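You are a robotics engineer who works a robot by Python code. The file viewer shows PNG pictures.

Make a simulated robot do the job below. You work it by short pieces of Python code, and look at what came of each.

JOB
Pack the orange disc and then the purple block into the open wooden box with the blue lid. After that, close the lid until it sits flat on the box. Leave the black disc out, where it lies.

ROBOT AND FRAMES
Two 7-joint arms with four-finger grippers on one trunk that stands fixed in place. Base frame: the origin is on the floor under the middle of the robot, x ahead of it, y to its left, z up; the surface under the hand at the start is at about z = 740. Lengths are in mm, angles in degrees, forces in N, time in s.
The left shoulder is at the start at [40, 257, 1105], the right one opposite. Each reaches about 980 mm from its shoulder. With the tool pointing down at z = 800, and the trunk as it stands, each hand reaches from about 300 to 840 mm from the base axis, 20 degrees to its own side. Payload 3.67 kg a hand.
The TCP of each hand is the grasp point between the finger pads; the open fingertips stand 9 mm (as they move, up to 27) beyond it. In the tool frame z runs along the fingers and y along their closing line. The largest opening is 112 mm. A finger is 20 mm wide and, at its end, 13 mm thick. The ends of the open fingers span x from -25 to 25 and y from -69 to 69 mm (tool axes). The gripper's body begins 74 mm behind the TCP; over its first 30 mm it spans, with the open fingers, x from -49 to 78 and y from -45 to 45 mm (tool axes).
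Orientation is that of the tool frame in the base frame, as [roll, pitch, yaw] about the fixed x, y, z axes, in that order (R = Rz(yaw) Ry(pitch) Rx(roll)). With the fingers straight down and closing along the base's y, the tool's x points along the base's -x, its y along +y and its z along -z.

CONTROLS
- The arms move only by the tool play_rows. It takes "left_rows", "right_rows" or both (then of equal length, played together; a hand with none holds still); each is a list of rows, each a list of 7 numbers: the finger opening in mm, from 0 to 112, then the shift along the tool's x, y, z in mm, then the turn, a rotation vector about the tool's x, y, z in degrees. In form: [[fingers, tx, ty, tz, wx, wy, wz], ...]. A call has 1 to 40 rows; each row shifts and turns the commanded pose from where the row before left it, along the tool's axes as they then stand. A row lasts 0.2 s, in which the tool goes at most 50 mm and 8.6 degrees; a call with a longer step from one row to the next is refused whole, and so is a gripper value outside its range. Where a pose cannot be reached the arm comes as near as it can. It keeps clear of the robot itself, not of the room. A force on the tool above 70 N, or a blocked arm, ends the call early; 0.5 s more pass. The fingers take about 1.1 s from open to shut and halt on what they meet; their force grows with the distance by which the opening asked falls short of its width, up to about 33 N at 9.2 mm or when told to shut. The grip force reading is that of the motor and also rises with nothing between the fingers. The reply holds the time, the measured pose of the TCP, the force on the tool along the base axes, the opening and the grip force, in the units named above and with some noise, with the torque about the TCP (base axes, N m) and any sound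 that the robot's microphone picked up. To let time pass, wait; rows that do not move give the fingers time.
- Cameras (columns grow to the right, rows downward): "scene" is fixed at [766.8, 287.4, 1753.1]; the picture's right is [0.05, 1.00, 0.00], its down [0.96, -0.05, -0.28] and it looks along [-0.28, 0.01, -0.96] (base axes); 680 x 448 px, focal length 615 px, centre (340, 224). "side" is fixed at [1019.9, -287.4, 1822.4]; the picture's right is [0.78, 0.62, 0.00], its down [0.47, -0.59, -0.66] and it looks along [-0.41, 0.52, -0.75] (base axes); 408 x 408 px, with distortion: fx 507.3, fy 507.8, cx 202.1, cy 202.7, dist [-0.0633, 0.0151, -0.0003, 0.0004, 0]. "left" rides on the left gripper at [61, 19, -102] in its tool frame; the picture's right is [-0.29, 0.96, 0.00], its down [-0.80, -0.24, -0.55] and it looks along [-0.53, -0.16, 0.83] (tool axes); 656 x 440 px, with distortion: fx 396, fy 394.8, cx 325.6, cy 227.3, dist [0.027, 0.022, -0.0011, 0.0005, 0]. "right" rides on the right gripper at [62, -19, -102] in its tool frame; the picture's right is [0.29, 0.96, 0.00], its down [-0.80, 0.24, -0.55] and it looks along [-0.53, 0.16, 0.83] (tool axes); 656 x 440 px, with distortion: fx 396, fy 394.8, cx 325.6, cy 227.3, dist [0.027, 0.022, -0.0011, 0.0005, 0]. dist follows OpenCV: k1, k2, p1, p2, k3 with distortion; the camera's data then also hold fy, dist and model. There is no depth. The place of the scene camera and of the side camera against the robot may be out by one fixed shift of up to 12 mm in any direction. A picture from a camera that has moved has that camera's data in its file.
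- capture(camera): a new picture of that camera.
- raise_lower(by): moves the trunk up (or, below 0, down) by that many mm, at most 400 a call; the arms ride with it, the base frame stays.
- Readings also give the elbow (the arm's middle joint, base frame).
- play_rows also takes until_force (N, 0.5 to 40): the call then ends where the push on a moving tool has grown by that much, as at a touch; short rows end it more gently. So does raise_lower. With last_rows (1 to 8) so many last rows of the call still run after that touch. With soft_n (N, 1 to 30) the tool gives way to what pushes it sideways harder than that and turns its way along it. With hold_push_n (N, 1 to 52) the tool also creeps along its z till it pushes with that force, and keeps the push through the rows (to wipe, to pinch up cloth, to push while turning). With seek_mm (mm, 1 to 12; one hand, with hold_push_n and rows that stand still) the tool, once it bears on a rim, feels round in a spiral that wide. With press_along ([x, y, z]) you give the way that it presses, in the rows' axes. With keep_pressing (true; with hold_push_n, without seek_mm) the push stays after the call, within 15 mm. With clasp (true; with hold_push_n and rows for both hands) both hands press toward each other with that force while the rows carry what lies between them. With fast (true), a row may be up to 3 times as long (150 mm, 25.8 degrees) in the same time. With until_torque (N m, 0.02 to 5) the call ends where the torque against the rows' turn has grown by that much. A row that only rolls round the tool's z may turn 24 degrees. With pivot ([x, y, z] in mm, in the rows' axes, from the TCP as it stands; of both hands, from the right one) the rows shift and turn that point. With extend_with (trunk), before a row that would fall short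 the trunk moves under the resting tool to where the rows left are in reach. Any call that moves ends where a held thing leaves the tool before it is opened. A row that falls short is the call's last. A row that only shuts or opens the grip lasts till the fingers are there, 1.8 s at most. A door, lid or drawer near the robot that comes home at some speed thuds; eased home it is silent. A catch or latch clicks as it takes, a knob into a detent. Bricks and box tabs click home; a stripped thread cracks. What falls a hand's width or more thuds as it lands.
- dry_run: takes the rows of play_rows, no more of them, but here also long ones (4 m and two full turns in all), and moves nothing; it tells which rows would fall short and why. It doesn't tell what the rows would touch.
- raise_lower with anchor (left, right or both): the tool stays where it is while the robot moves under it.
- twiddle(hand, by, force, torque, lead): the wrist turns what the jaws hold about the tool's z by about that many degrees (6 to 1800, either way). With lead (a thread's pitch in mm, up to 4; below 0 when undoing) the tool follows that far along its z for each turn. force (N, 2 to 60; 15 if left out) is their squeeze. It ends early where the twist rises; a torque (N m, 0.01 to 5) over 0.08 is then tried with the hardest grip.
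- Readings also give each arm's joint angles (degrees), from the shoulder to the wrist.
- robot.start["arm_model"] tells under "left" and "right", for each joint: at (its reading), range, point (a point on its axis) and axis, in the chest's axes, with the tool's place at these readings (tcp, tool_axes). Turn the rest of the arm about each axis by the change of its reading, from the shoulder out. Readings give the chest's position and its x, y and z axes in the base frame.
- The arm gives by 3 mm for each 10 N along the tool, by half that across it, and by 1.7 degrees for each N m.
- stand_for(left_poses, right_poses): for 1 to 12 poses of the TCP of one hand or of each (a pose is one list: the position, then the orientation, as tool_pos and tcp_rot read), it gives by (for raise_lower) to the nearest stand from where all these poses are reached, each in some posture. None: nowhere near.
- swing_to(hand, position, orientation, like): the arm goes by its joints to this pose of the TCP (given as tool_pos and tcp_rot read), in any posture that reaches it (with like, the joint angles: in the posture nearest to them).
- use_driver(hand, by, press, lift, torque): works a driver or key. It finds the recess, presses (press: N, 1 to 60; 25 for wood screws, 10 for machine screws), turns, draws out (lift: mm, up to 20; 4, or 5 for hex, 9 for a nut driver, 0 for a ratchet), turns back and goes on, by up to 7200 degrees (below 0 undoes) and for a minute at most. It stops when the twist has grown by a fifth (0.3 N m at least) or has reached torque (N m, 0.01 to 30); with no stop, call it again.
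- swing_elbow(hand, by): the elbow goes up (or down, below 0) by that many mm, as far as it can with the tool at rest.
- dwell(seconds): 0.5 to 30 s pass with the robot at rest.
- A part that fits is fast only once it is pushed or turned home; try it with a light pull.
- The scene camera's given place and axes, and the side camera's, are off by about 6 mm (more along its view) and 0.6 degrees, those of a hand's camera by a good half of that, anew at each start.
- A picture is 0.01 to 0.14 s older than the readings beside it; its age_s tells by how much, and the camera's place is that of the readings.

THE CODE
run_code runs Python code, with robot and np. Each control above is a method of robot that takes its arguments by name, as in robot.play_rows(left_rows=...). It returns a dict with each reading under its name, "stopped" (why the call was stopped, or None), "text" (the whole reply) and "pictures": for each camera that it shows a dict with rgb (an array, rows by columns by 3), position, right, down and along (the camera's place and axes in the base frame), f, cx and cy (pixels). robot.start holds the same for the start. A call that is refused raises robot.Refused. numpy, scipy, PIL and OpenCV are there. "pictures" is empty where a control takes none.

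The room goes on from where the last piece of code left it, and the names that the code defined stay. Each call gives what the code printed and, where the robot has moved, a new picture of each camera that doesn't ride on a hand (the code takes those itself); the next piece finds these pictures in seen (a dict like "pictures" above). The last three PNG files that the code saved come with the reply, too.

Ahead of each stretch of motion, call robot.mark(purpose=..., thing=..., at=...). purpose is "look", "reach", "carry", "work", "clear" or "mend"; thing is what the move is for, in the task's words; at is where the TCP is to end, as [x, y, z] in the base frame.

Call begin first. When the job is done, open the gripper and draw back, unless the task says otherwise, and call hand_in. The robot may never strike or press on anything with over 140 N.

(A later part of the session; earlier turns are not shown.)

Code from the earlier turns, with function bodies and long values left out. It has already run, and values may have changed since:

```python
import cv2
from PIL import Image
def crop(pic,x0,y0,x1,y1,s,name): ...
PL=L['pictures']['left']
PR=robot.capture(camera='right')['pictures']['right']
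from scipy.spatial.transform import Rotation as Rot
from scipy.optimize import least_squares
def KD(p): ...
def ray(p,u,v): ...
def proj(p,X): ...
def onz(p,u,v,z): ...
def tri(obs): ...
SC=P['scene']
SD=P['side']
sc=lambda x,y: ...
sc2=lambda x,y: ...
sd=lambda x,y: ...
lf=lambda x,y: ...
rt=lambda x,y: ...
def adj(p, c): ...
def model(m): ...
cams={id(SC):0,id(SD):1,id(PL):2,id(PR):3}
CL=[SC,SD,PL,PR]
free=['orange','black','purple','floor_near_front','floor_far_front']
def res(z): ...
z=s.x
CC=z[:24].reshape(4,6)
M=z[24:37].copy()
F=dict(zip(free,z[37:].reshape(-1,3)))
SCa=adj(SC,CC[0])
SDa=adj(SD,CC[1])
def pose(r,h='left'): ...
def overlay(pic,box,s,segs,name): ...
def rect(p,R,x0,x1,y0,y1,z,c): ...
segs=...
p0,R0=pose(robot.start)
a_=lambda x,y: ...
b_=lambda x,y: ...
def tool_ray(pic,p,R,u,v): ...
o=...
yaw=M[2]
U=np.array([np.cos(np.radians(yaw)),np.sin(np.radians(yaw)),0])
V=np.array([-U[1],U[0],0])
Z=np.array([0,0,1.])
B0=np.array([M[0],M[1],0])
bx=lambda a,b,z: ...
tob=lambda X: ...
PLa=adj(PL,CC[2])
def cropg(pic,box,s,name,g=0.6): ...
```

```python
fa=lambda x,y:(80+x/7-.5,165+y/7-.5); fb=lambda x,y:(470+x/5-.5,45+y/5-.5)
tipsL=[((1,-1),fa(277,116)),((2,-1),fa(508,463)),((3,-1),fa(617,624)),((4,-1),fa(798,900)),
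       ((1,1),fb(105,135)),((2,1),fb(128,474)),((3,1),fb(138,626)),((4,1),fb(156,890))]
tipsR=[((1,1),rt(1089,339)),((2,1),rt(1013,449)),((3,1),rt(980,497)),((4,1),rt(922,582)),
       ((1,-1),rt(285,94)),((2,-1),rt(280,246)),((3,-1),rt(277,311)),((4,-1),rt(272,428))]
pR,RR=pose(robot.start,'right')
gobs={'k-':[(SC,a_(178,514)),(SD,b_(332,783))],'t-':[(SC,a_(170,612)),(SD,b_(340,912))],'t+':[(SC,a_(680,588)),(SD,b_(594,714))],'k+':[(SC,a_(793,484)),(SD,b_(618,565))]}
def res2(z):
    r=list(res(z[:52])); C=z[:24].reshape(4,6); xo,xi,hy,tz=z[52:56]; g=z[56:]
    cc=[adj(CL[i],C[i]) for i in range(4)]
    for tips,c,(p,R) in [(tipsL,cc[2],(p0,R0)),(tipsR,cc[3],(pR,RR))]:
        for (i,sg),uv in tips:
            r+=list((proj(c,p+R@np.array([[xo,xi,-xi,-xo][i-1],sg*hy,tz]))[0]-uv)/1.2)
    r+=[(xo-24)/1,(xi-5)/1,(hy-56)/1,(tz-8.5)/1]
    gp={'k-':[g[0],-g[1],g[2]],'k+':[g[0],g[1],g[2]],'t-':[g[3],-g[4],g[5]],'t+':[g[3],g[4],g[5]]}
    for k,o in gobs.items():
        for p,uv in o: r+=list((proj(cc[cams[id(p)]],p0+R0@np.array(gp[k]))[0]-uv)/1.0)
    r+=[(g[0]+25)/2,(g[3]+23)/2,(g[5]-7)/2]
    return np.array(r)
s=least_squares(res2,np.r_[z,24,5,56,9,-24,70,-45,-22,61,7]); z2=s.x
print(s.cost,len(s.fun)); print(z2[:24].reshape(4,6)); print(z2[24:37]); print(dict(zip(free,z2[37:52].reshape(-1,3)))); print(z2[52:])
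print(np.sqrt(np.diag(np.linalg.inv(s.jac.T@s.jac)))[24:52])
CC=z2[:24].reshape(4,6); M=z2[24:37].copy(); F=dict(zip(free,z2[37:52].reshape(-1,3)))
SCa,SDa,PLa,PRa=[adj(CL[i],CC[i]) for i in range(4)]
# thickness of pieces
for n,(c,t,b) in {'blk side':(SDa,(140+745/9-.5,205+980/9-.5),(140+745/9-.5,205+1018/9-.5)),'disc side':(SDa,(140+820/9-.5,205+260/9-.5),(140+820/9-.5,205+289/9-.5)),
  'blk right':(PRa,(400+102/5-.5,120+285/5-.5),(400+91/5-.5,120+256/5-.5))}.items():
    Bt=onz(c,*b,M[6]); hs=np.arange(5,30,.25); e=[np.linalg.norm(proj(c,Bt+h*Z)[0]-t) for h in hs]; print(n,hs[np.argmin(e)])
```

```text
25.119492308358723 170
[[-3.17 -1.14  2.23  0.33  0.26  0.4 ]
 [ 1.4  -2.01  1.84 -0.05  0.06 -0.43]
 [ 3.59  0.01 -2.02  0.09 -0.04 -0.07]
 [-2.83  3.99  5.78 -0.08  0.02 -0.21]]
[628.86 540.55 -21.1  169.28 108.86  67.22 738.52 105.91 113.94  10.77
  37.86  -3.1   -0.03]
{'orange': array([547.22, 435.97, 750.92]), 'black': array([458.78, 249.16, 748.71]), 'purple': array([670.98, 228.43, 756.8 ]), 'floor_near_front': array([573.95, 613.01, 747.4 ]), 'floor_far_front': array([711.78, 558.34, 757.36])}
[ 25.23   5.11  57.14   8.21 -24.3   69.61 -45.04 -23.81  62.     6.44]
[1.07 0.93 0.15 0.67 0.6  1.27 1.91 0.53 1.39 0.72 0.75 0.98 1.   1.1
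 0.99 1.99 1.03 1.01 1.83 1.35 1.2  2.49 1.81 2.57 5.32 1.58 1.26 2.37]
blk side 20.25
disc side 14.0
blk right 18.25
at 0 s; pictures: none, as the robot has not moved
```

```python
from scipy.spatial.transform import Slerp
from scipy.interpolate import CubicSpline
def setbox(m):
    global U,V,B0,ZT,ZR
    U=np.array([np.cos(np.radians(m[2])),np.sin(np.radians(m[2])),0]);V=np.array([-U[1],U[0],0]);B0=np.array([m[0],m[1],0]);ZT=m[6];ZR=m[6]+m[5]
setbox(M)
bx=lambda a,b,z:B0+a*U+b*V+z*Z
tob=lambda X:np.stack([(np.asarray(X)-B0)@U,(np.asarray(X)-B0)@V,np.asarray(X)[...,2]],-1)
ext=lambda w:-31+np.sqrt(58**2-(w/2-14)**2)
def ori(head,tilt=0):
    # x heading (deg), wrist leaning toward tool +x by tilt
    h=np.radians(head); x=np.array([np.cos(h),np.sin(h),0]); R=np.c_[x,np.cross(-Z,x),-Z]
    return R@Rot.from_rotvec([0,-np.radians(tilt),0]).as_matrix()
def grid(x,y,zz,st=5):
    g=[np.linspace(a,b,max(2,int(abs(b-a)/st)+1)) for a,b in (x,y,zz)]
    Pn=np.stack(np.meshgrid(*g),-1).reshape(-1,3)
    m=np.zeros(len(Pn),bool)
    for i,(a,b) in enumerate((x,y,zz)): m|=np.isclose(Pn[:,i],a)|np.isclose(Pn[:,i],b)
    return Pn[m]
BODY=np.r_[grid((-31,31),(-45,45),(-145,-74)),grid((-49,-30),(-20,20),(-124,-88)),grid((30,80),(-5,42),(-130,-88)),grid((-38,38),(-38,38),(-180,-145)),grid((-55,55),(-55,55),(-270,-180),8)]
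def fingers(w):
    e=ext(w);o={}
    for s_ in (1,-1):
        o[s_]=np.r_[grid((-25,25),(s_*w/2,s_*(w/2+13)),(e-47,e),3),grid((-25,25),(s_*(w/2+6),s_*(w/2+21)),(e-61,e-47),3)]
    return o
def dbox(Q,lo,hi):
    d=np.maximum(np.array(lo)-Q,Q-np.array(hi)); return np.where((d>0).any(1),np.linalg.norm(np.maximum(d,0),axis=1),d.max(1))
def clear(X,ang=None):
    ang=M[7] if ang is None else ang
    Q=tob(X); l,w_=M[3]/2,M[4]/2
    wall=min(dbox(Q,lo,hi).min() for lo,hi in [((-l,-w_,ZT),(l,-w_+5.5,ZR)),((-l,w_-5.5,ZT),(l,w_,ZR)),((-l,-w_,ZT),(-l+5.5,w_,ZR)),((l-5.5,-w_,ZT),(l,w_,ZR))])
    c,s_=np.cos(np.radians(ang)),np.sin(np.radians(ang)); db=Q[:,1]+w_-M[11]; dz=Q[:,2]-ZR
    Ql=np.c_[Q[:,0],db*c+dz*s_,-db*s_+dz*c]
    lid=min(dbox(Ql,(-l,0,-3.5),(l,M[8],3.5)).min(),dbox(Ql,(-19,0,-3.5),(19,M[8]+M[9],3.5)).min())
    return np.array([wall,lid,Q[:,2].min()-ZT])
def cloud(p,R,w):
    f=fingers(w); return p+np.r_[BODY,f[1],f[-1]]@R.T
def smooth(n):
    t=np.arange(1,n+1)/n; a=0.25
    v=np.minimum(1,np.minimum((t-.5/n)/a,(1-t+.5/n)/a)); s_=np.cumsum(v); return s_/s_[-1]
def bez(pts,s_):
    pts=[np.array(q,float) for q in pts]
    while len(pts)>1: pts=[(1-s_)*a+s_*b for a,b in zip(pts,pts[1:])]
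    return pts[0]
def sample(fn,vmax=40,wmax=7.8):
    # fn(s)->(p,R,w); even pace with soft ends
    S=np.linspace(0,1,300); Q=[fn(s_) for s_ in S]
    c=np.r_[0,np.cumsum([max(np.linalg.norm(b[0]-a[0])/vmax,np.degrees(Rot.from_matrix(a[1].T@b[1]).magnitude())/wmax,1e-6) for a,b in zip(Q,Q[1:])])]
    n=max(2,int(np.ceil(c[-1]/0.75)))
    return [fn(np.interp(t*c[-1],c,S)) for t in smooth(n)]
def torows(start,poses):
    p,R=start[:2]; rows=[]
    for q,Rq,w in poses:
        rows.append([float(w)]+list(map(float,R.T@(q-p)))+list(map(float,np.degrees(Rot.from_matrix(R.T@Rq).as_rotvec())))); p,R=q,Rq
    return rows
def ss(s_,a=0,b=1):
    t=np.clip((s_-a)/(b-a),0,1); return t*t*(3-2*t)
def slerp(Ra,Rb,t): return Ra@Rot.from_rotvec(t*Rot.from_matrix(Ra.T@Rb).as_rotvec()).as_matrix()
HV=M[2]+90
Rg=ori(HV+180,8); print(Rg, tob(B0-Rg[:,2]*100))
D=F['orange'].copy()
def graspP(D,R,zc,w): return np.array([D[0],D[1],zc])-R[:,2]*(ext(w)-4.5)
Pg=graspP(D,Rg,ZT+10,49); print(Pg,clear(cloud(Pg,Rg,49)),clear(cloud(Pg,Rg,70)))
up=-V*np.sin(np.radians(20))+Z*np.cos(np.radians(20))
Ppre=Pg+up*75
cmd=(p0,R0,112)
path=sample(lambda s_:(bez([p0,Ppre+up*130,Ppre],s_),slerp(R0,Rg,ss(s_,0,.85)),112-42*ss(s_,0,.7)))
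print(len(path)); 
for q in path: print(tob(q[0]),clear(cloud(*q)))
rows=torows(cmd,path); print(robot.dry_run(left_rows=rows)['text'])
```

```text
[[-0.36 -0.93  0.05]
 [-0.92  0.36  0.13]
 [-0.14  0.   -0.99]] [ -0.   -13.92  99.03]
[546.14 433.17 769.85] [47.15 10.41  2.06] [47.57 10.41  5.01]
15
[-179.16 -100.14 1078.41] [279.1  170.93 330.71]
[-168.76 -107.42 1069.55] [267.38 161.83 321.54]
[-151.65 -119.11 1054.16] [247.57 146.6  304.64]
[-129.84 -133.34 1032.68] [221.79 116.29 279.86]
[-113.23 -143.5  1014.5 ] [201.85  93.1  258.53]
[-100.07 -151.    998.57] [185.78  75.14 240.01]
[ -88.84 -156.87  983.53] [171.78  60.28 222.86]
[ -78.85 -161.55  968.64] [159.12  48.24 206.28]
[ -69.68 -165.21  953.21] [147.29  41.03 189.57]
[ -61.   -167.82  936.3 ] [135.6   40.57 171.77]
[ -52.31 -169.07  915.61] [122.56  47.11 150.69]
[ -43.34 -166.97  884.93] [103.43  51.96 120.09]
[ -39.44 -161.82  859.98] [86.75 42.23 95.14]
[ -38.57 -157.33  845.19] [77.58 29.72 80.36]
[ -38.51 -155.61  840.32] [74.78 26.09 75.49]
every row is in reach
at 0 s; pictures: scene, side
```

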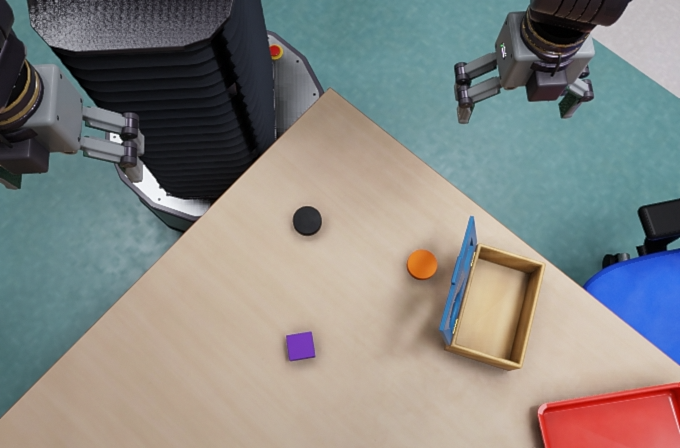

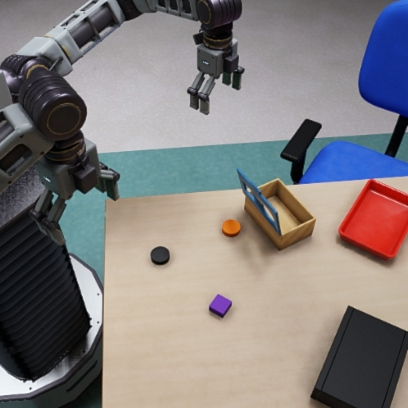

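```python
TILT=9
Rg=ori(HV+180,TILT); Pg=graspP(D,Rg,ZT+10.5,49); Ppre=Pg+up*75
path=sample(lambda s_:(bez([p0,Ppre+up*130,Ppre],s_),slerp(R0,Rg,ss(s_,0,.85)),112-42*ss(s_,0,.7)))
Rp=ori(HV,TILT)
test=path+[(Pg,Rg,70),(Pg+up*200,ori(HV+150,TILT),49),(bx(-30,-90,990),ori(HV+90,TILT),49),(bx(-20,10,950),Rp,49),(bx(-20,5,778),Rp,49)]
t=robot.dry_run(left_rows=torows(cmd,test))['text']; print(t)
def play(path,**kw):
    global cmd,last
    last=robot.play_rows(left_rows=torows(cmd,path),**kw)
    p,R=pose(last)
    cmd=path[-1] if last['stopped'] is None else (p,R,path[-1][2])
    print('stopped',last['stopped'],'| pos',p,'box',tob(p),'err',p-path[-1][0],np.degrees(Rot.from_matrix(R@path[-1][1].T).as_rotvec()),'F',last['left_wrist_force'],'w',last['left_gripper_width'],last['left_finger_force'],'J',last['left_joint angles'])
    return last
def shot(name=None):
    pic=adj(robot.capture(camera='left')['pictures']['left'],CC[2])
    if name: Image.fromarray(pic['rgb']).resize((1312,880),Image.BICUBIC).save(name)
    return pic
if 'every row' in t:
    robot.mark(purpose='reach',thing='orange disc',at=list(map(float,Pg)))
    r=play(path); print(r['text']); H1=shot('a.png'); r1=r
```

```text
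every row is in reach
stopped None | pos [535.1 407.9 845.6] box [ -39.71 -157.51  845.6 ] err [-1.67 -0.99  4.83] [-0.  -0.  -0.1] F [0.4, -1.3, 0.0] w 70.3 0.1 J [-36.5, 131.7, 15.3, 108.5, 106.2, -57.3, 104.0]
time_s: 4.0
left_tool_pos: [535.1, 407.9, 845.6]
left_tcp_rot: [-180.0, 9.0, -111.2]
left_wrist_force: [0.4, -1.3, 0.0]
left_torque: [0.01, -0.02, 0.0]
left_gripper_width: 70.3
left_finger_force: 0.1
left_joint angles: [-36.5, 131.7, 15.3, 108.5, 106.2, -57.3, 104.0]
left_elbow: [206.3, 514.7, 1282.7]
right_tool_pos: [508.2, 26.1, 1162.0]
right_tcp_rot: [-180.0, -0.1, -180.0]
right_wrist_force: [-0.1, 0.5, -0.3]
right_torque: [0.02, 0.03, -0.01]
right_gripper_width: 112.1
right_finger_force: 0.0
right_joint angles: [105.7, 13.8, -69.7, 82.1, -77.0, 115.3, -106.1]
right_elbow: [371.6, -309.0, 1210.2]
left joints allow a turn about the tool's z of: [270.0, -70.0]
trunk travel left (down, up): [-225.0, 289.0]
chest position: [4.9, 2.5, 1103.6]
chest axes: [[1.0, 0.0, -0.0046], [0.0, 1.0, -0.0016], [0.0046, 0.0016, 1.0]]
at 4 s; pictures: scene, side, a.png
```

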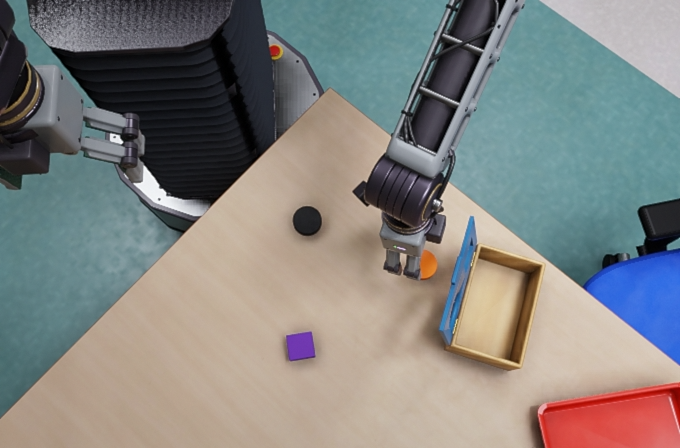

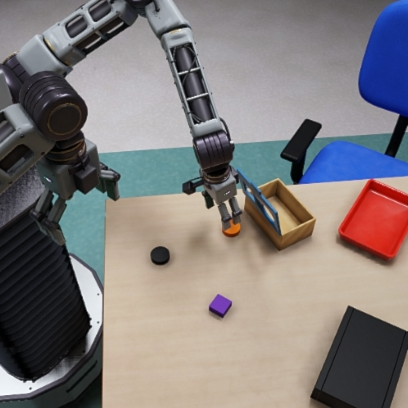

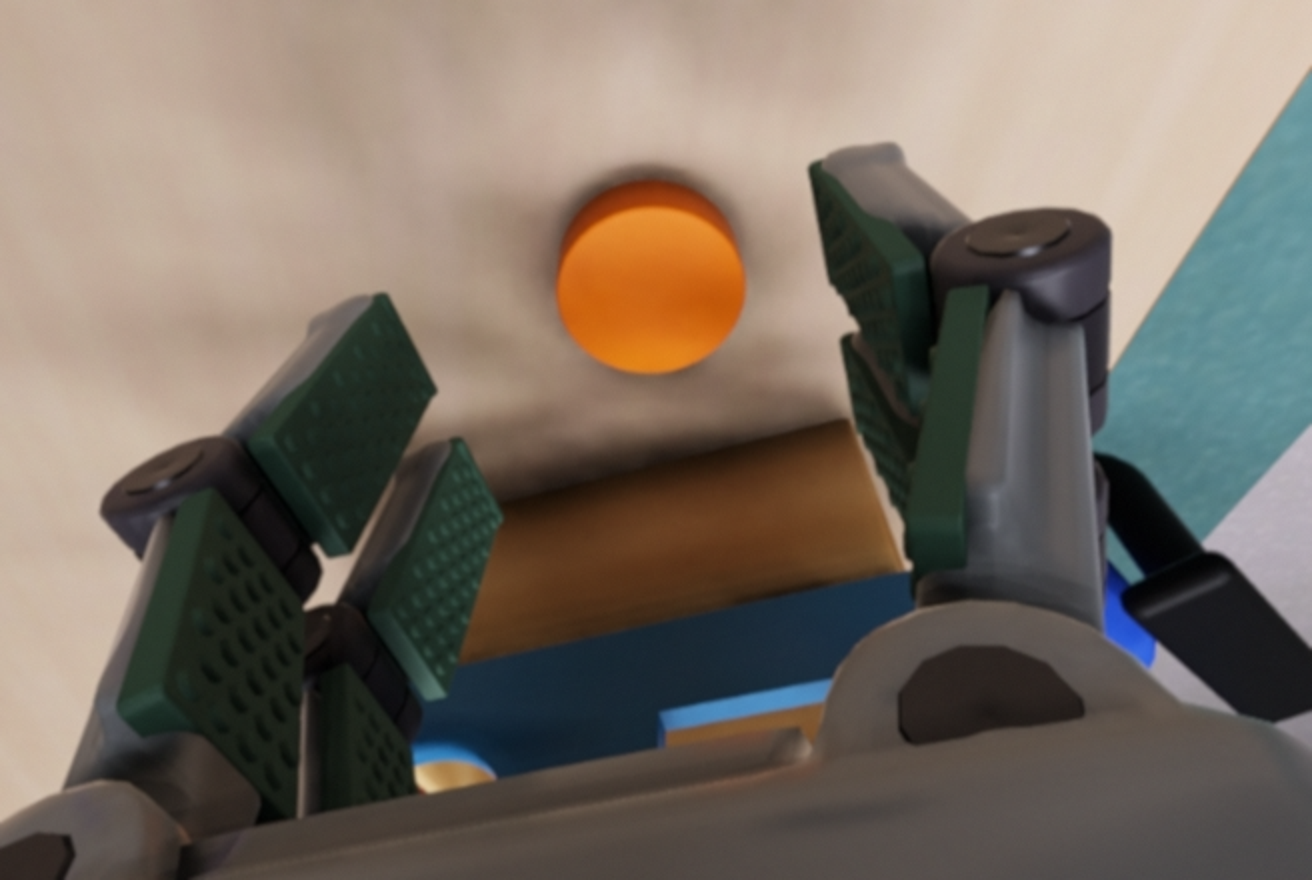

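```python
raw0=PL
camoff=R0.T@(PL['position']-p0); camR=R0.T@np.c_[PL['right'],PL['down'],PL['along']]
def toolfrom(raw):
    R=np.c_[raw['right'],raw['down'],raw['along']]@camR.T; return raw['position']-R@camoff,R
raw=robot.capture(camera='left')['pictures']['left']; pn,Rn=toolfrom(raw); print(pn,cmd[0],camoff)
H1=adj(raw,CC[2])
for (i,sg),uv in [((1,-1),rt(385,292)),((2,-1),rt(438,392)),((3,-1),rt(461,437)),((4,-1),rt(504,520)),((1,1),rt(808,164)),((3,1),rt(840,338))]:
    o,d=tool_ray(H1,pn,Rn,*uv); x=[25.2,5.1,-5.1,-25.2][i-1]; print(i,sg,o+d*(x-o[0])/d[0],o+d*(sg*36.2-o[1])/d[1])
def orange_mask(pic):
    h=cv2.cvtColor(pic['rgb'],cv2.COLOR_RGB2HSV); m=((h[...,0]<22)&(h[...,1]>185)&(h[...,2]>110)).astype(np.uint8)
    n,l,st,_=cv2.connectedComponentsWithStats(m); k=1+np.argmax(st[1:,4]); return (l==k).astype(np.uint8)
def cyl_hull(pic,x,y,z0,rad,h):
    t=np.linspace(0,2*np.pi,90); c=np.c_[x+rad*np.cos(t),y+rad*np.sin(t)]
    return proj(pic,np.r_[np.c_[c,np.full(90,z0)],np.c_[c,np.full(90,z0+h)]])
dirs=np.c_[np.cos(np.linspace(0,2*np.pi,36,endpoint=False)),np.sin(np.linspace(0,2*np.pi,36,endpoint=False))]
def supp(pic):
    m=orange_mask(pic); ys,xs=np.nonzero(m); return (np.c_[xs,ys]@dirs.T).max(0)+0.3
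views=[(H1,1),(PLa,1),(SCa,.7),(PRa,.4)]; sp=[supp(v) for v,_ in views]
def rd(q): return np.concatenate([w*((cyl_hull(v,*q)@dirs.T).max(0)-s_) for (v,w),s_ in zip(views,sp)])
q=least_squares(rd,[547,436,738.5,25,14]); print(q.x,np.abs(q.fun).reshape(4,-1).max(1))
q1=least_squares(lambda t:rd([t[0],t[1],ZT,t[2],t[3]])[:36],[547,436,25,14]); print(q1.x,np.abs(q1.fun).max())
mm=model(M)
segs=[(mm['bot_near_hinge'],mm['bot_far_hinge'],(0,255,0)),(mm['bot_near_hinge'],mm['rim_near_hinge'],(0,255,0)),(mm['rim_far_hinge'],mm['rim_near_hinge'],(0,255,0))]
overlay(H1,(200,60,500,400),4,segs,'a.png')
```

```text
[535.25 408.31 843.36] [536.77 408.89 840.77] [  61.28   18.28 -102.96]
1 -1 [ 25.2  -36.42  22.84] [ 25.34 -36.2   22.35]
2 -1 [  5.1  -36.11  22.59] [  5.02 -36.2   22.78]
3 -1 [ -5.1  -36.19  22.67] [ -5.11 -36.2   22.69]
4 -1 [-25.2  -35.58  21.42] [-26.13 -36.2   22.79]
1 1 [25.2  36.   23.27] [24.69 36.2  25.07]
3 1 [-5.1  35.97 22.41] [-6.2  36.2  24.52]
[862.95 739.29 365.46  80.47 -93.  ] [ 94.14 138.92  69.14  45.25]
[548.74 437.39  24.98  12.71] 1.2360682583768607
at 4 s; pictures: a.png
```

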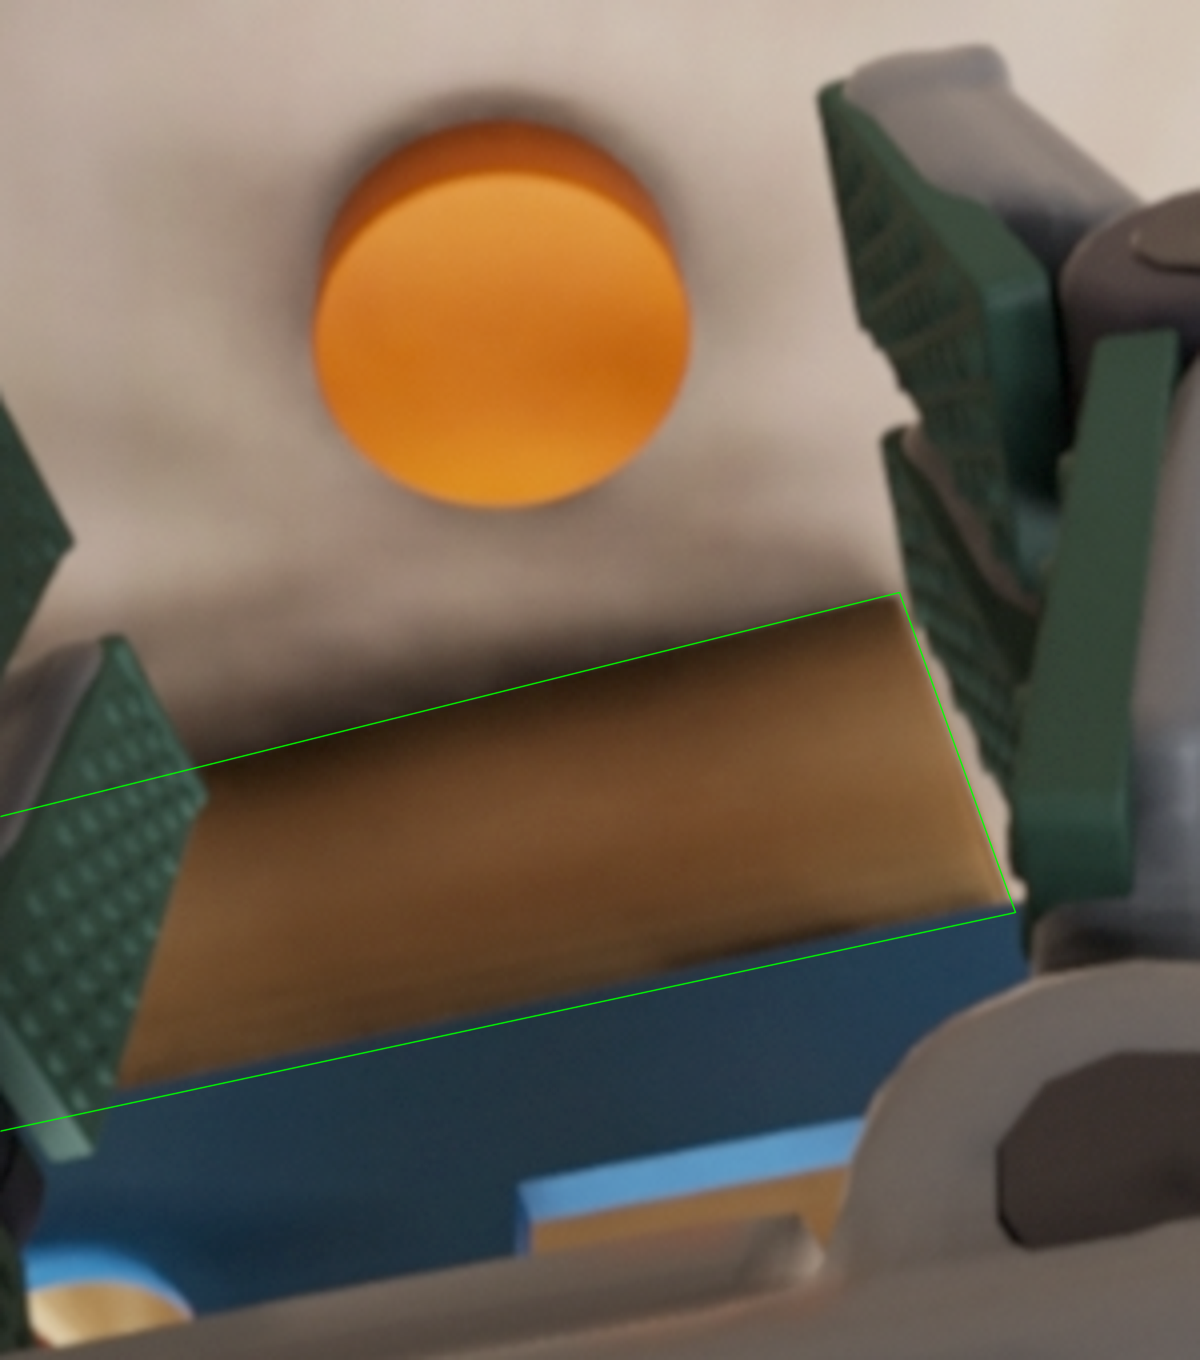

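```python
def supp(pic,X=np.array([548,437,750.])):
    h=cv2.cvtColor(pic['rgb'],cv2.COLOR_RGB2HSV); m=((h[...,0]<22)&(h[...,1]>160)&(h[...,2]>100)).astype(np.uint8)
    n,l,st,_=cv2.connectedComponentsWithStats(m); u_,v_=np.round(proj(pic,X)[0]).astype(int)
    ys,xs=np.nonzero(l==l[v_,u_]); return (np.c_[xs,ys]@dirs.T).max(0)+0.3
raw=robot.capture(camera='left')['pictures']['left']; pn,Rn=toolfrom(raw); print(pn)
H1=adj(raw,CC[2])
views=[(H1,1),(PLa,1),(SCa,.7),(PRa,.4)]; sp=[supp(v) for v,_ in views]
q=least_squares(rd,[547,436,738.5,25,14]); print(q.x,np.abs(q.fun).reshape(4,-1).max(1))
print(robot.dry_run(left_rows=[[70,0,0,0,0,0,0]]))
```

```text
[535.25 408.31 843.36]
[547.9  435.83 738.35  24.68  16.1 ] [0.98 1.77 0.75 0.58]
{'stopped': None, 'text': 'every row is in reach', 'every row is in reach': '', 'pictures': {}}
at 4 s; pictures: scene, side
```

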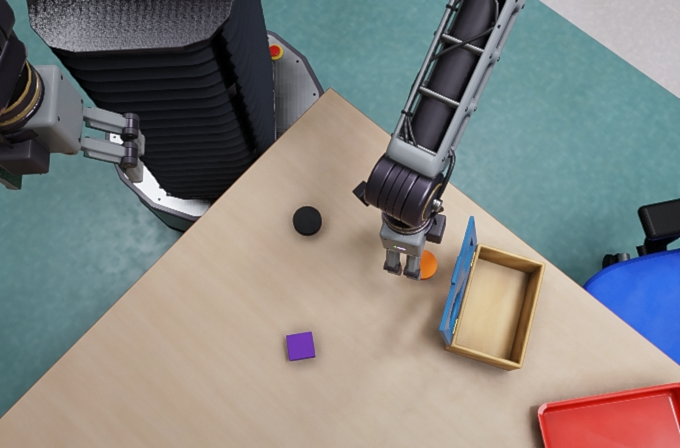

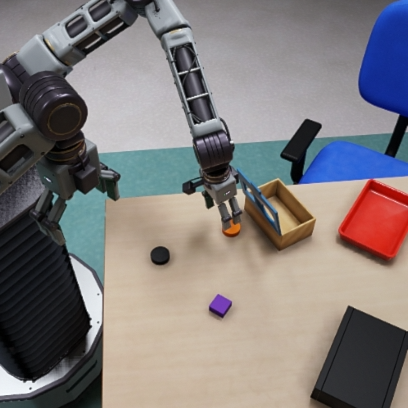

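```python
D=np.array([548.3,436.4,752.5]); Pg=graspP(D,Rg,ZT+10.5,49); print(Pg,clear(cloud(Pg,Rg,49)))
pa=cmd[0].copy()
path=sample(lambda s_:(bez([pa,Pg+up*20,Pg],s_),Rg,70-6*s_),vmax=22)+[(Pg,Rg,64)]
r=play(path); H2=shot('a.png')
print(toolfrom(robot.capture(camera='left')['pictures']['left'])[0])
```

```text
[547.09 433.26 770.29] [46.34 11.91  2.14]
stopped None | pos [545.1 430.1 771.4] box [ -38.37 -133.2   771.4 ] err [-1.99 -3.16  1.11] [-0.32  0.02 -0.11] F [0.4, 0.7, -1.0] w 63.4 0.1 J [-47.1, 131.9, 15.7, 102.8, 103.2, -50.3, 103.2]
[544.36 431.21 770.89]
at 6 s; pictures: scene, side, a.png
```

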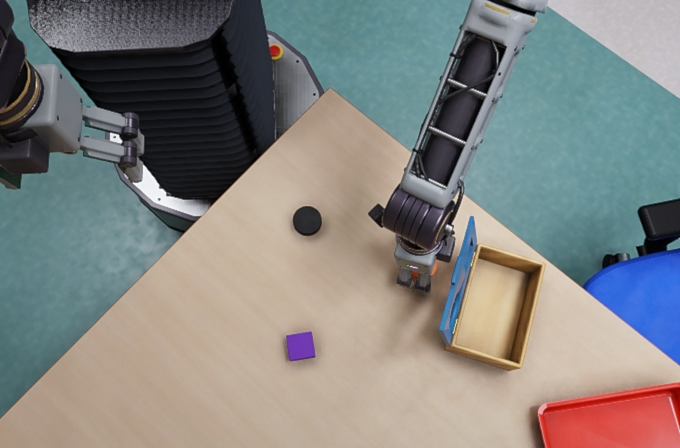

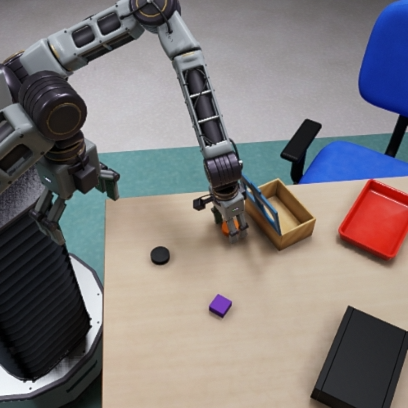

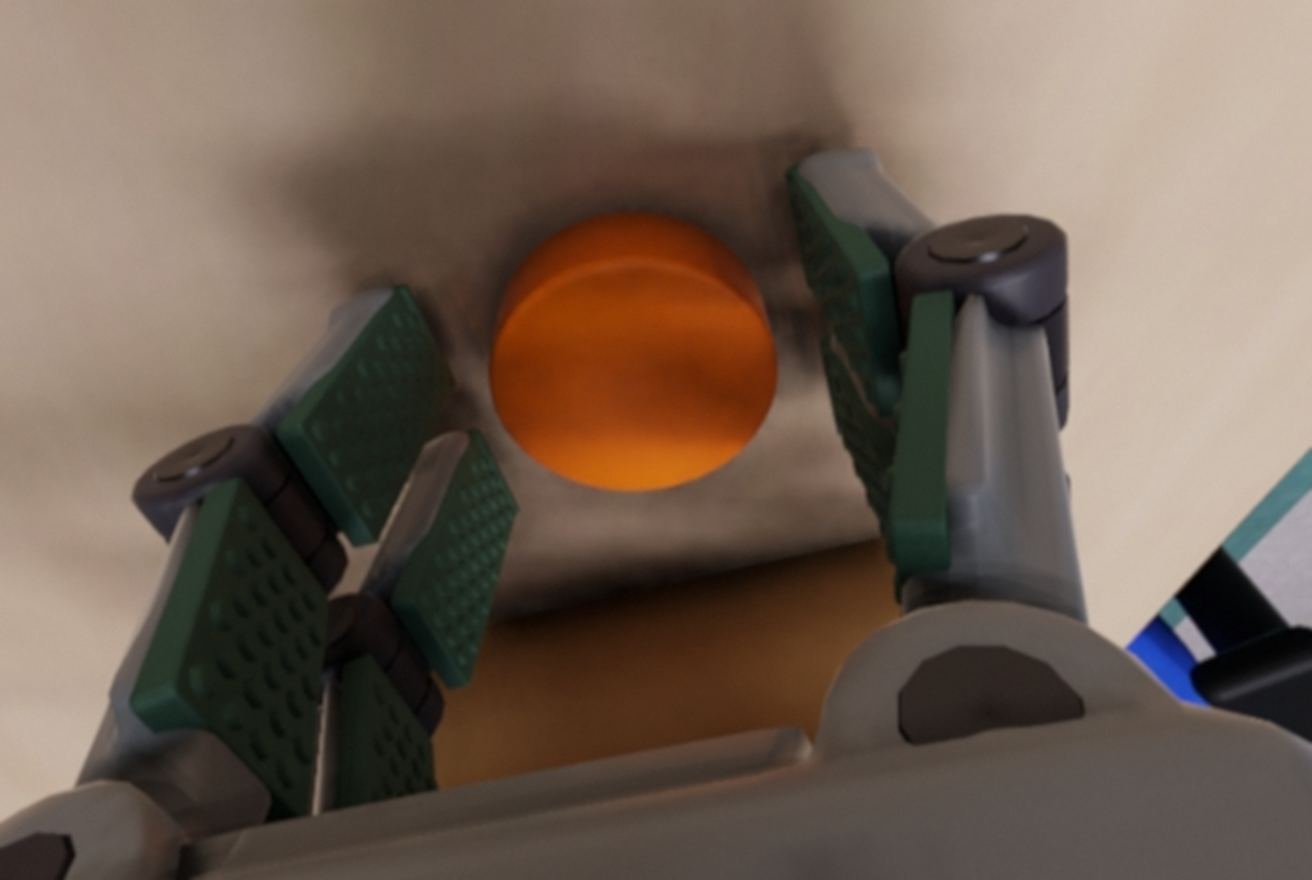

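```python
def now():
    raw=robot.capture(camera='left')['pictures']['left']; p,R=toolfrom(raw); return adj(raw,CC[2]),p,R
H2,pn,Rn=now()
hs=cv2.cvtColor(H2['rgb'],cv2.COLOR_RGB2HSV)
m=((hs[...,0]<22)&(hs[...,1]>200)); m[255:]=0
n,l,st,_=cv2.connectedComponentsWithStats(m.astype(np.uint8)); ys,xs=np.nonzero(l==l[180,316]); s2=(np.c_[xs,ys]@dirs.T).max(0)+.3
print(xs.min(),xs.max(),ys.min(),ys.max())
q=least_squares(lambda t:(cyl_hull(H2,t[0],t[1],t[2],24.9,t[3])@dirs.T).max(0)-s2,[548,436,738.5,14]); print(q.x,np.abs(q.fun).max())
print('disc in tool',Rn.T@(np.array([q.x[0],q.x[1],q.x[2]+10.5])-pn), pn)
print(clear(cloud(pn,Rn,49)))
```

```text
245 387 107 243
[546.91 435.72 736.49  16.35] 1.4319288837131694
disc in tool [-1.48 -0.76 24.41] [544.36 431.21 770.89]
[49.32 13.74  2.84]
at 6 s; pictures: none, as the robot has not moved
```

```python
r=play([(cmd[0],cmd[1],39)])
H3,pn,Rn=now(); Image.fromarray(H3['rgb']).resize((1312,880),Image.BICUBIC).save('a.png')
offs=pn-cmd[0]; print(offs)
g_t=np.array([0,0,ext(49)-4.5])   # grip point in the tool frame
G0=cmd[0]+cmd[1]@g_t; g0=tob(G0); print(g0)
def spl(pts):
    pts=np.array(pts,float); t=np.r_[0,np.cumsum(np.linalg.norm(np.diff(pts,axis=0),axis=1))]; return CubicSpline(t/t[-1],pts,bc_type='natural')
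cs=spl([g0,g0+[0,-11,40],(-38,-168,865),(-34,-152,955),(-28,-85,982),(-22,-12,945),(-20,6,885),(-20,8,842)])
def carry(s_):
    t=np.clip((s_-.1)/.8,0,1); t=0.5*t+0.5*ss(t)
    R=ori(HV+180-180*t,TILT); return bx(*cs(s_))-R@g_t,R,39
path=sample(carry,wmax=8.4); print(len(path))
th=np.linspace(0,2*np.pi,30); DISC=np.concatenate([np.c_[25*np.cos(th),25*np.sin(th),np.full(30,h_)] for h_ in (-11,4)])
for p,R,w in path: print(tob(p),clear(cloud(p,R,49)),clear(p+R@g_t+DISC))
rows=torows(cmd,path); print(np.abs(np.linalg.norm(np.array(rows)[:,4:],axis=1)).max(),robot.dry_run(left_rows=rows)['text'])
```

```text
stopped None | pos [546.4 431.9 772.2] box [ -37.81 -131.05  772.2 ] err [-0.69 -1.36  1.91] [-0.37  0.14 -0.1 ] F [0.8, -0.1, 0.5] w 48.4 28.8 J [-47.1, 131.8, 15.8, 102.7, 103.3, -50.4, 103.0]
[-2.16 -0.    0.44]
[ -37.66 -126.17  749.02]
32
[ -37.65 -130.1   772.71] [46.91 11.79  4.56] [47.42 64.13  1.91]
[ -37.63 -131.82  779.95] [48.62 11.46 11.8 ] [49.14 59.95  9.15]
[ -37.62 -134.86  791.97] [51.66 11.1  23.82] [52.18 54.72 21.17]
[ -37.65 -139.92  808.56] [56.73 13.5  40.42] [57.24 52.53 37.77]
[ -37.97 -147.24  826.64] [62.1  18.84 58.5 ] [64.57 54.62 55.85]
[ -38.48 -154.95  843.26] [68.21 30.49 75.11] [72.5  57.51 72.47]
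[ -38.99 -162.42  859.99] [77.36 42.43 91.85] [82.83 60.19 89.2 ]
[ -39.41 -168.74  877.62] [ 88.55  40.27 109.47] [ 94.99  61.59 106.83]
[ -39.63 -172.72  895.71] [100.69  38.94 127.56] [107.36  60.67 124.92]
[ -39.6  -174.02  913.28] [112.89  38.25 145.13] [118.97  57.38 142.49]
[ -39.38 -172.93  929.97] [124.83  34.14 161.82] [129.63  53.71 159.17]
[ -38.96 -169.6   945.47] [136.14  31.74 177.33] [139.17  50.   174.68]
[ -38.38 -164.1   959.54] [146.49  27.87 191.4 ] [147.37  44.81 188.75]
[ -37.62 -156.42  971.92] [154.35  30.71 203.77] [154.04  40.33 201.12]
[ -36.7  -146.53  982.34] [157.99  36.43 214.19] [159.01  37.81 211.55]
[ -35.63 -134.67  990.71] [161.11  40.81 222.56] [162.42  37.66 219.92]
[ -34.42 -121.23  997.02] [163.84  45.13 228.87] [164.56  39.53 226.23]
[ -33.09 -106.6  1001.22] [166.17  49.01 233.07] [165.63  42.33 230.43]
[ -31.67  -91.14 1003.18] [167.81  53.82 235.04] [165.7   44.28 232.39]
[ -30.17  -75.19 1002.73] [167.45  55.34 234.58] [164.72  43.83 231.94]
[-28.62 -59.11 999.71] [164.6   51.11 231.56] [161.69  40.93 228.92]
[-27.02 -43.28 993.99] [158.62  46.87 225.84] [155.98  39.44 223.2 ]
[-25.42 -28.15 985.33] [150.36  45.06 217.18] [147.31  42.03 214.54]
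[-23.84 -14.43 973.26] [138.48  46.04 205.12] [135.4   48.16 202.47]
[-22.42  -3.81 958.1 ] [123.65  48.18 189.95] [121.27  53.91 187.31]
[-21.29   3.11 941.06] [107.15  53.09 172.91] [105.73  55.81 170.27]
[-20.43   7.3  922.71] [ 89.4   55.4  154.56] [ 87.05  54.78 151.92]
[-19.97   9.67 902.91] [ 70.07  54.11 134.76] [ 67.28  51.63 132.12]
[-19.92  10.72 885.58] [ 53.21  50.38 117.44] [ 50.41  47.89 114.79]
[-19.95  11.13 873.19] [ 41.54  47.38 105.05] [ 38.76  44.89 102.4 ]
[-19.99  11.31 865.76] [34.82 45.51 97.61] [32.08 43.03 94.96]
[-20.    11.37 863.28] [32.65 44.89 95.13] [29.93 42.4  92.48]
8.332603976015825 every row is in reach
at 7 s; pictures: scene, side, a.png
```

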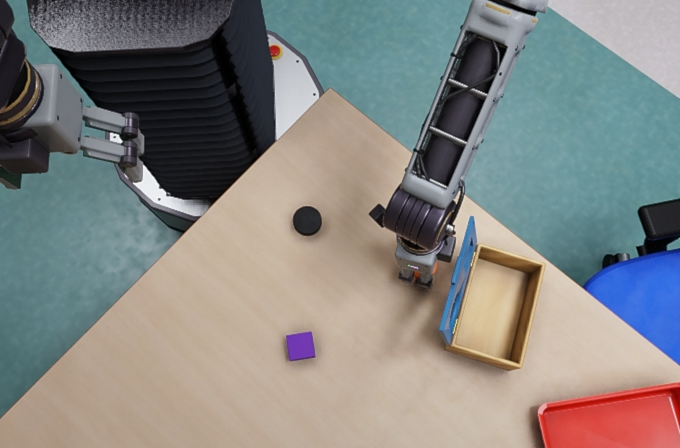

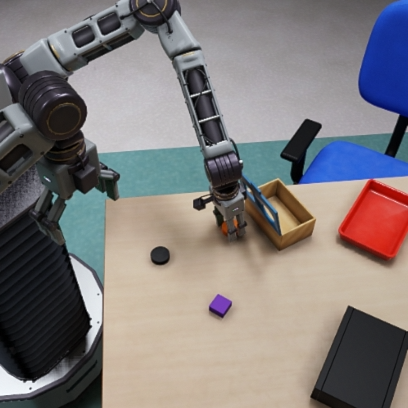

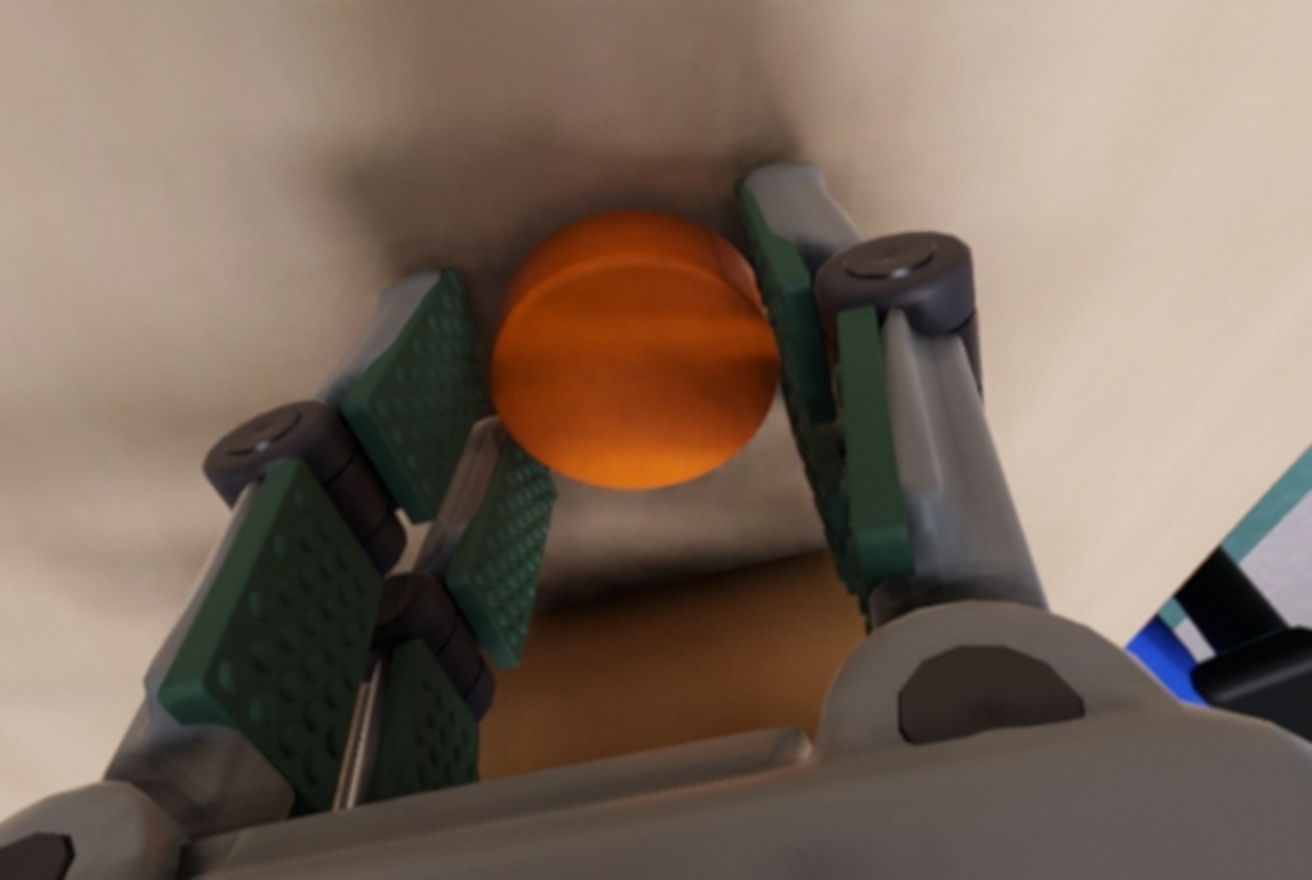

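```python
robot.mark(purpose='carry',thing='orange disc',at=list(map(float,bx(-20,9,777))))
r=play(path+[path[-1]]); print(r['text'])
H4,pn,Rn=now(); print(tob(pn))
def boxsegs():
    mm=model(M); c=(0,255,0); l,w_=M[3]/2-5.5,M[4]/2-5.5
    k=['rim_near_front','rim_far_front','rim_far_hinge','rim_near_hinge']
    sg=[(mm[k[i]],mm[k[i-1]],c) for i in range(4)]
    q=[(-l,-w_),(l,-w_),(l,w_),(-l,w_)]
    for zz,cc in ((ZR,(255,255,0)),(ZT+6,(255,0,255))):
        for i in range(4):
            A,B=bx(*q[i],zz),bx(*q[i-1],zz)
            for t in np.arange(0,1,.1): sg.append((A+(B-A)*t,A+(B-A)*(t+.1),cc))
    return sg
overlay(H4,(0,0,656,440),2,boxsegs(),'a.png')
```

```text
stopped None | pos [613.2 556.  864.5] box [-20.17   8.78 864.5 ] err [-1.1  -2.36  1.22] [-0.2  -0.24 -0.15] F [-0.4, 0.2, -0.1] w 48.4 28.1 J [-57.8, 124.6, 33.3, 65.6, 128.0, -75.9, -117.1]
time_s: 13.7
left_tool_pos: [613.2, 556.0, 864.5]
left_tcp_rot: [179.7, 9.1, 68.7]
left_wrist_force: [-0.4, 0.2, -0.1]
left_torque: [-0.03, -0.01, 0.01]
left_gripper_width: 48.4
left_finger_force: 28.1
left_joint angles: [-57.8, 124.6, 33.3, 65.6, 128.0, -75.9, -117.1]
left_elbow: [235.7, 536.7, 1195.5]
right_tool_pos: [507.8, 25.8, 1162.4]
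right_tcp_rot: [-180.0, -0.1, -180.0]
right_wrist_force: [0.1, 0.5, -0.7]
right_torque: [0.04, 0.01, -0.04]
right_gripper_width: 112.1
right_finger_force: 0.1
right_joint angles: [106.0, 13.8, -69.5, 81.9, -76.8, 115.6, -106.1]
right_elbow: [374.3, -309.9, 1208.2]
left joints allow a turn about the tool's z of: [50.0, -300.0]
trunk travel left (down, up): [-225.0, 289.0]
chest position: [5.9, 2.4, 1101.1]
chest axes: [[1.0, 0.0, -0.005], [0.0, 1.0, -0.0022], [0.005, 0.0022, 1.0]]
[-19.37   9.43 863.3 ]
at 14 s; pictures: scene, side, a.png
```

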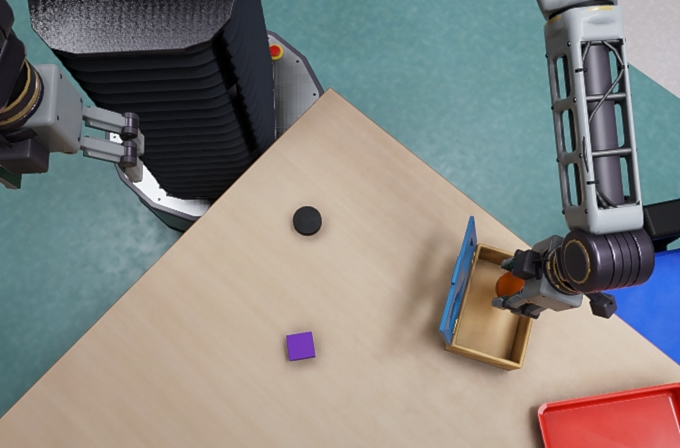

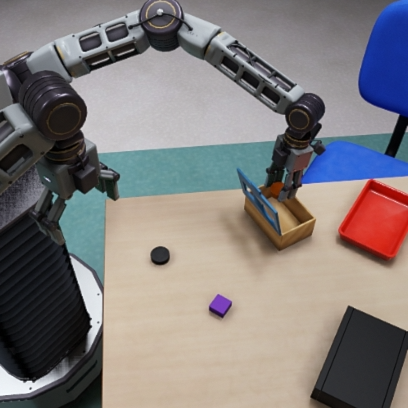

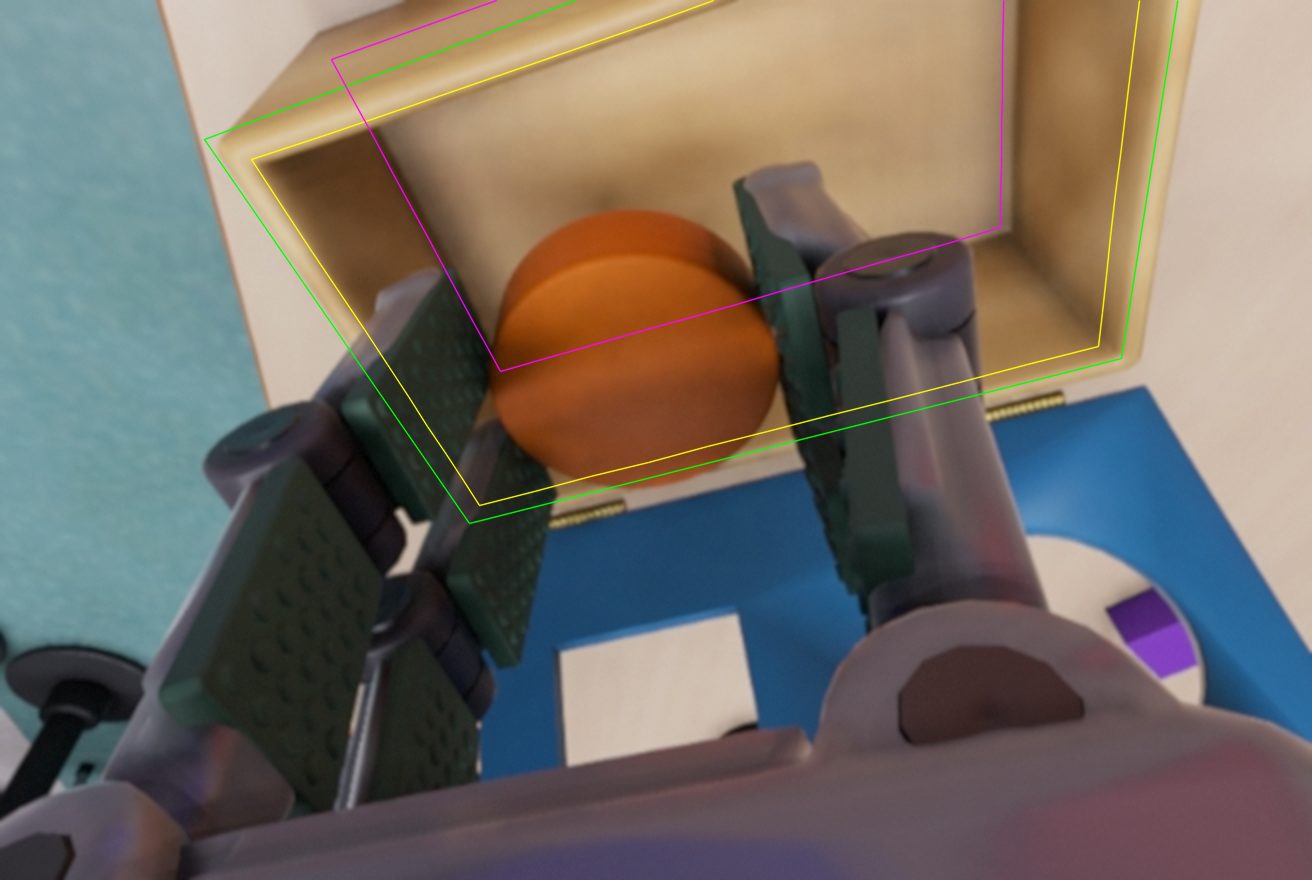

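```python
cropg(H4,(480,60,620,230),7,'a.png',1.0); cropg(H4,(90,0,260,150),7,'b.png',1.0)
for n,uv in {'nf outer':(215,146),'nf inner':(259,163),'fh outer':(1142,364),'fh inner':(1120,352),'far outer top':(1201,0),'far inner top':(1163,0),'front inner':(737,0)}.items():
    print(n,tob(onz(H4,*rt(*uv),ZR)))
for zz in (742,745,748): print(zz,tob(onz(H4,*rt(1012,233),zz)),tob(onz(H4,*rt(1019,0),zz)),tob(onz(H4,*rt(380,128),zz)))
print(tob(onz(H4,*rt(318,35),ZT)))
```

```text
nf outer [-83.63  52.82 805.74]
nf inner [-78.12  47.89 805.74]
fh outer [ 89.68 -58.09 805.74]
fh inner [ 84.27 -52.52 805.74]
far outer top [ 89.15  22.35 805.74]
far inner top [ 83.    24.53 805.74]
front inner [ 13.55  47.69 805.74]
742 [ 83.49 -53.57 742.  ] [ 83.75   9.92 742.  ] [-77.26  30.46 742.  ]
745 [ 82.36 -51.62 745.  ] [ 82.61  10.99 745.  ] [-76.15  31.24 745.  ]
748 [ 81.22 -49.66 748.  ] [ 81.47  12.06 748.  ] [-75.04  32.03 748.  ]
[-81.35  53.34 738.52]
at 14 s; pictures: a.png, b.png
```

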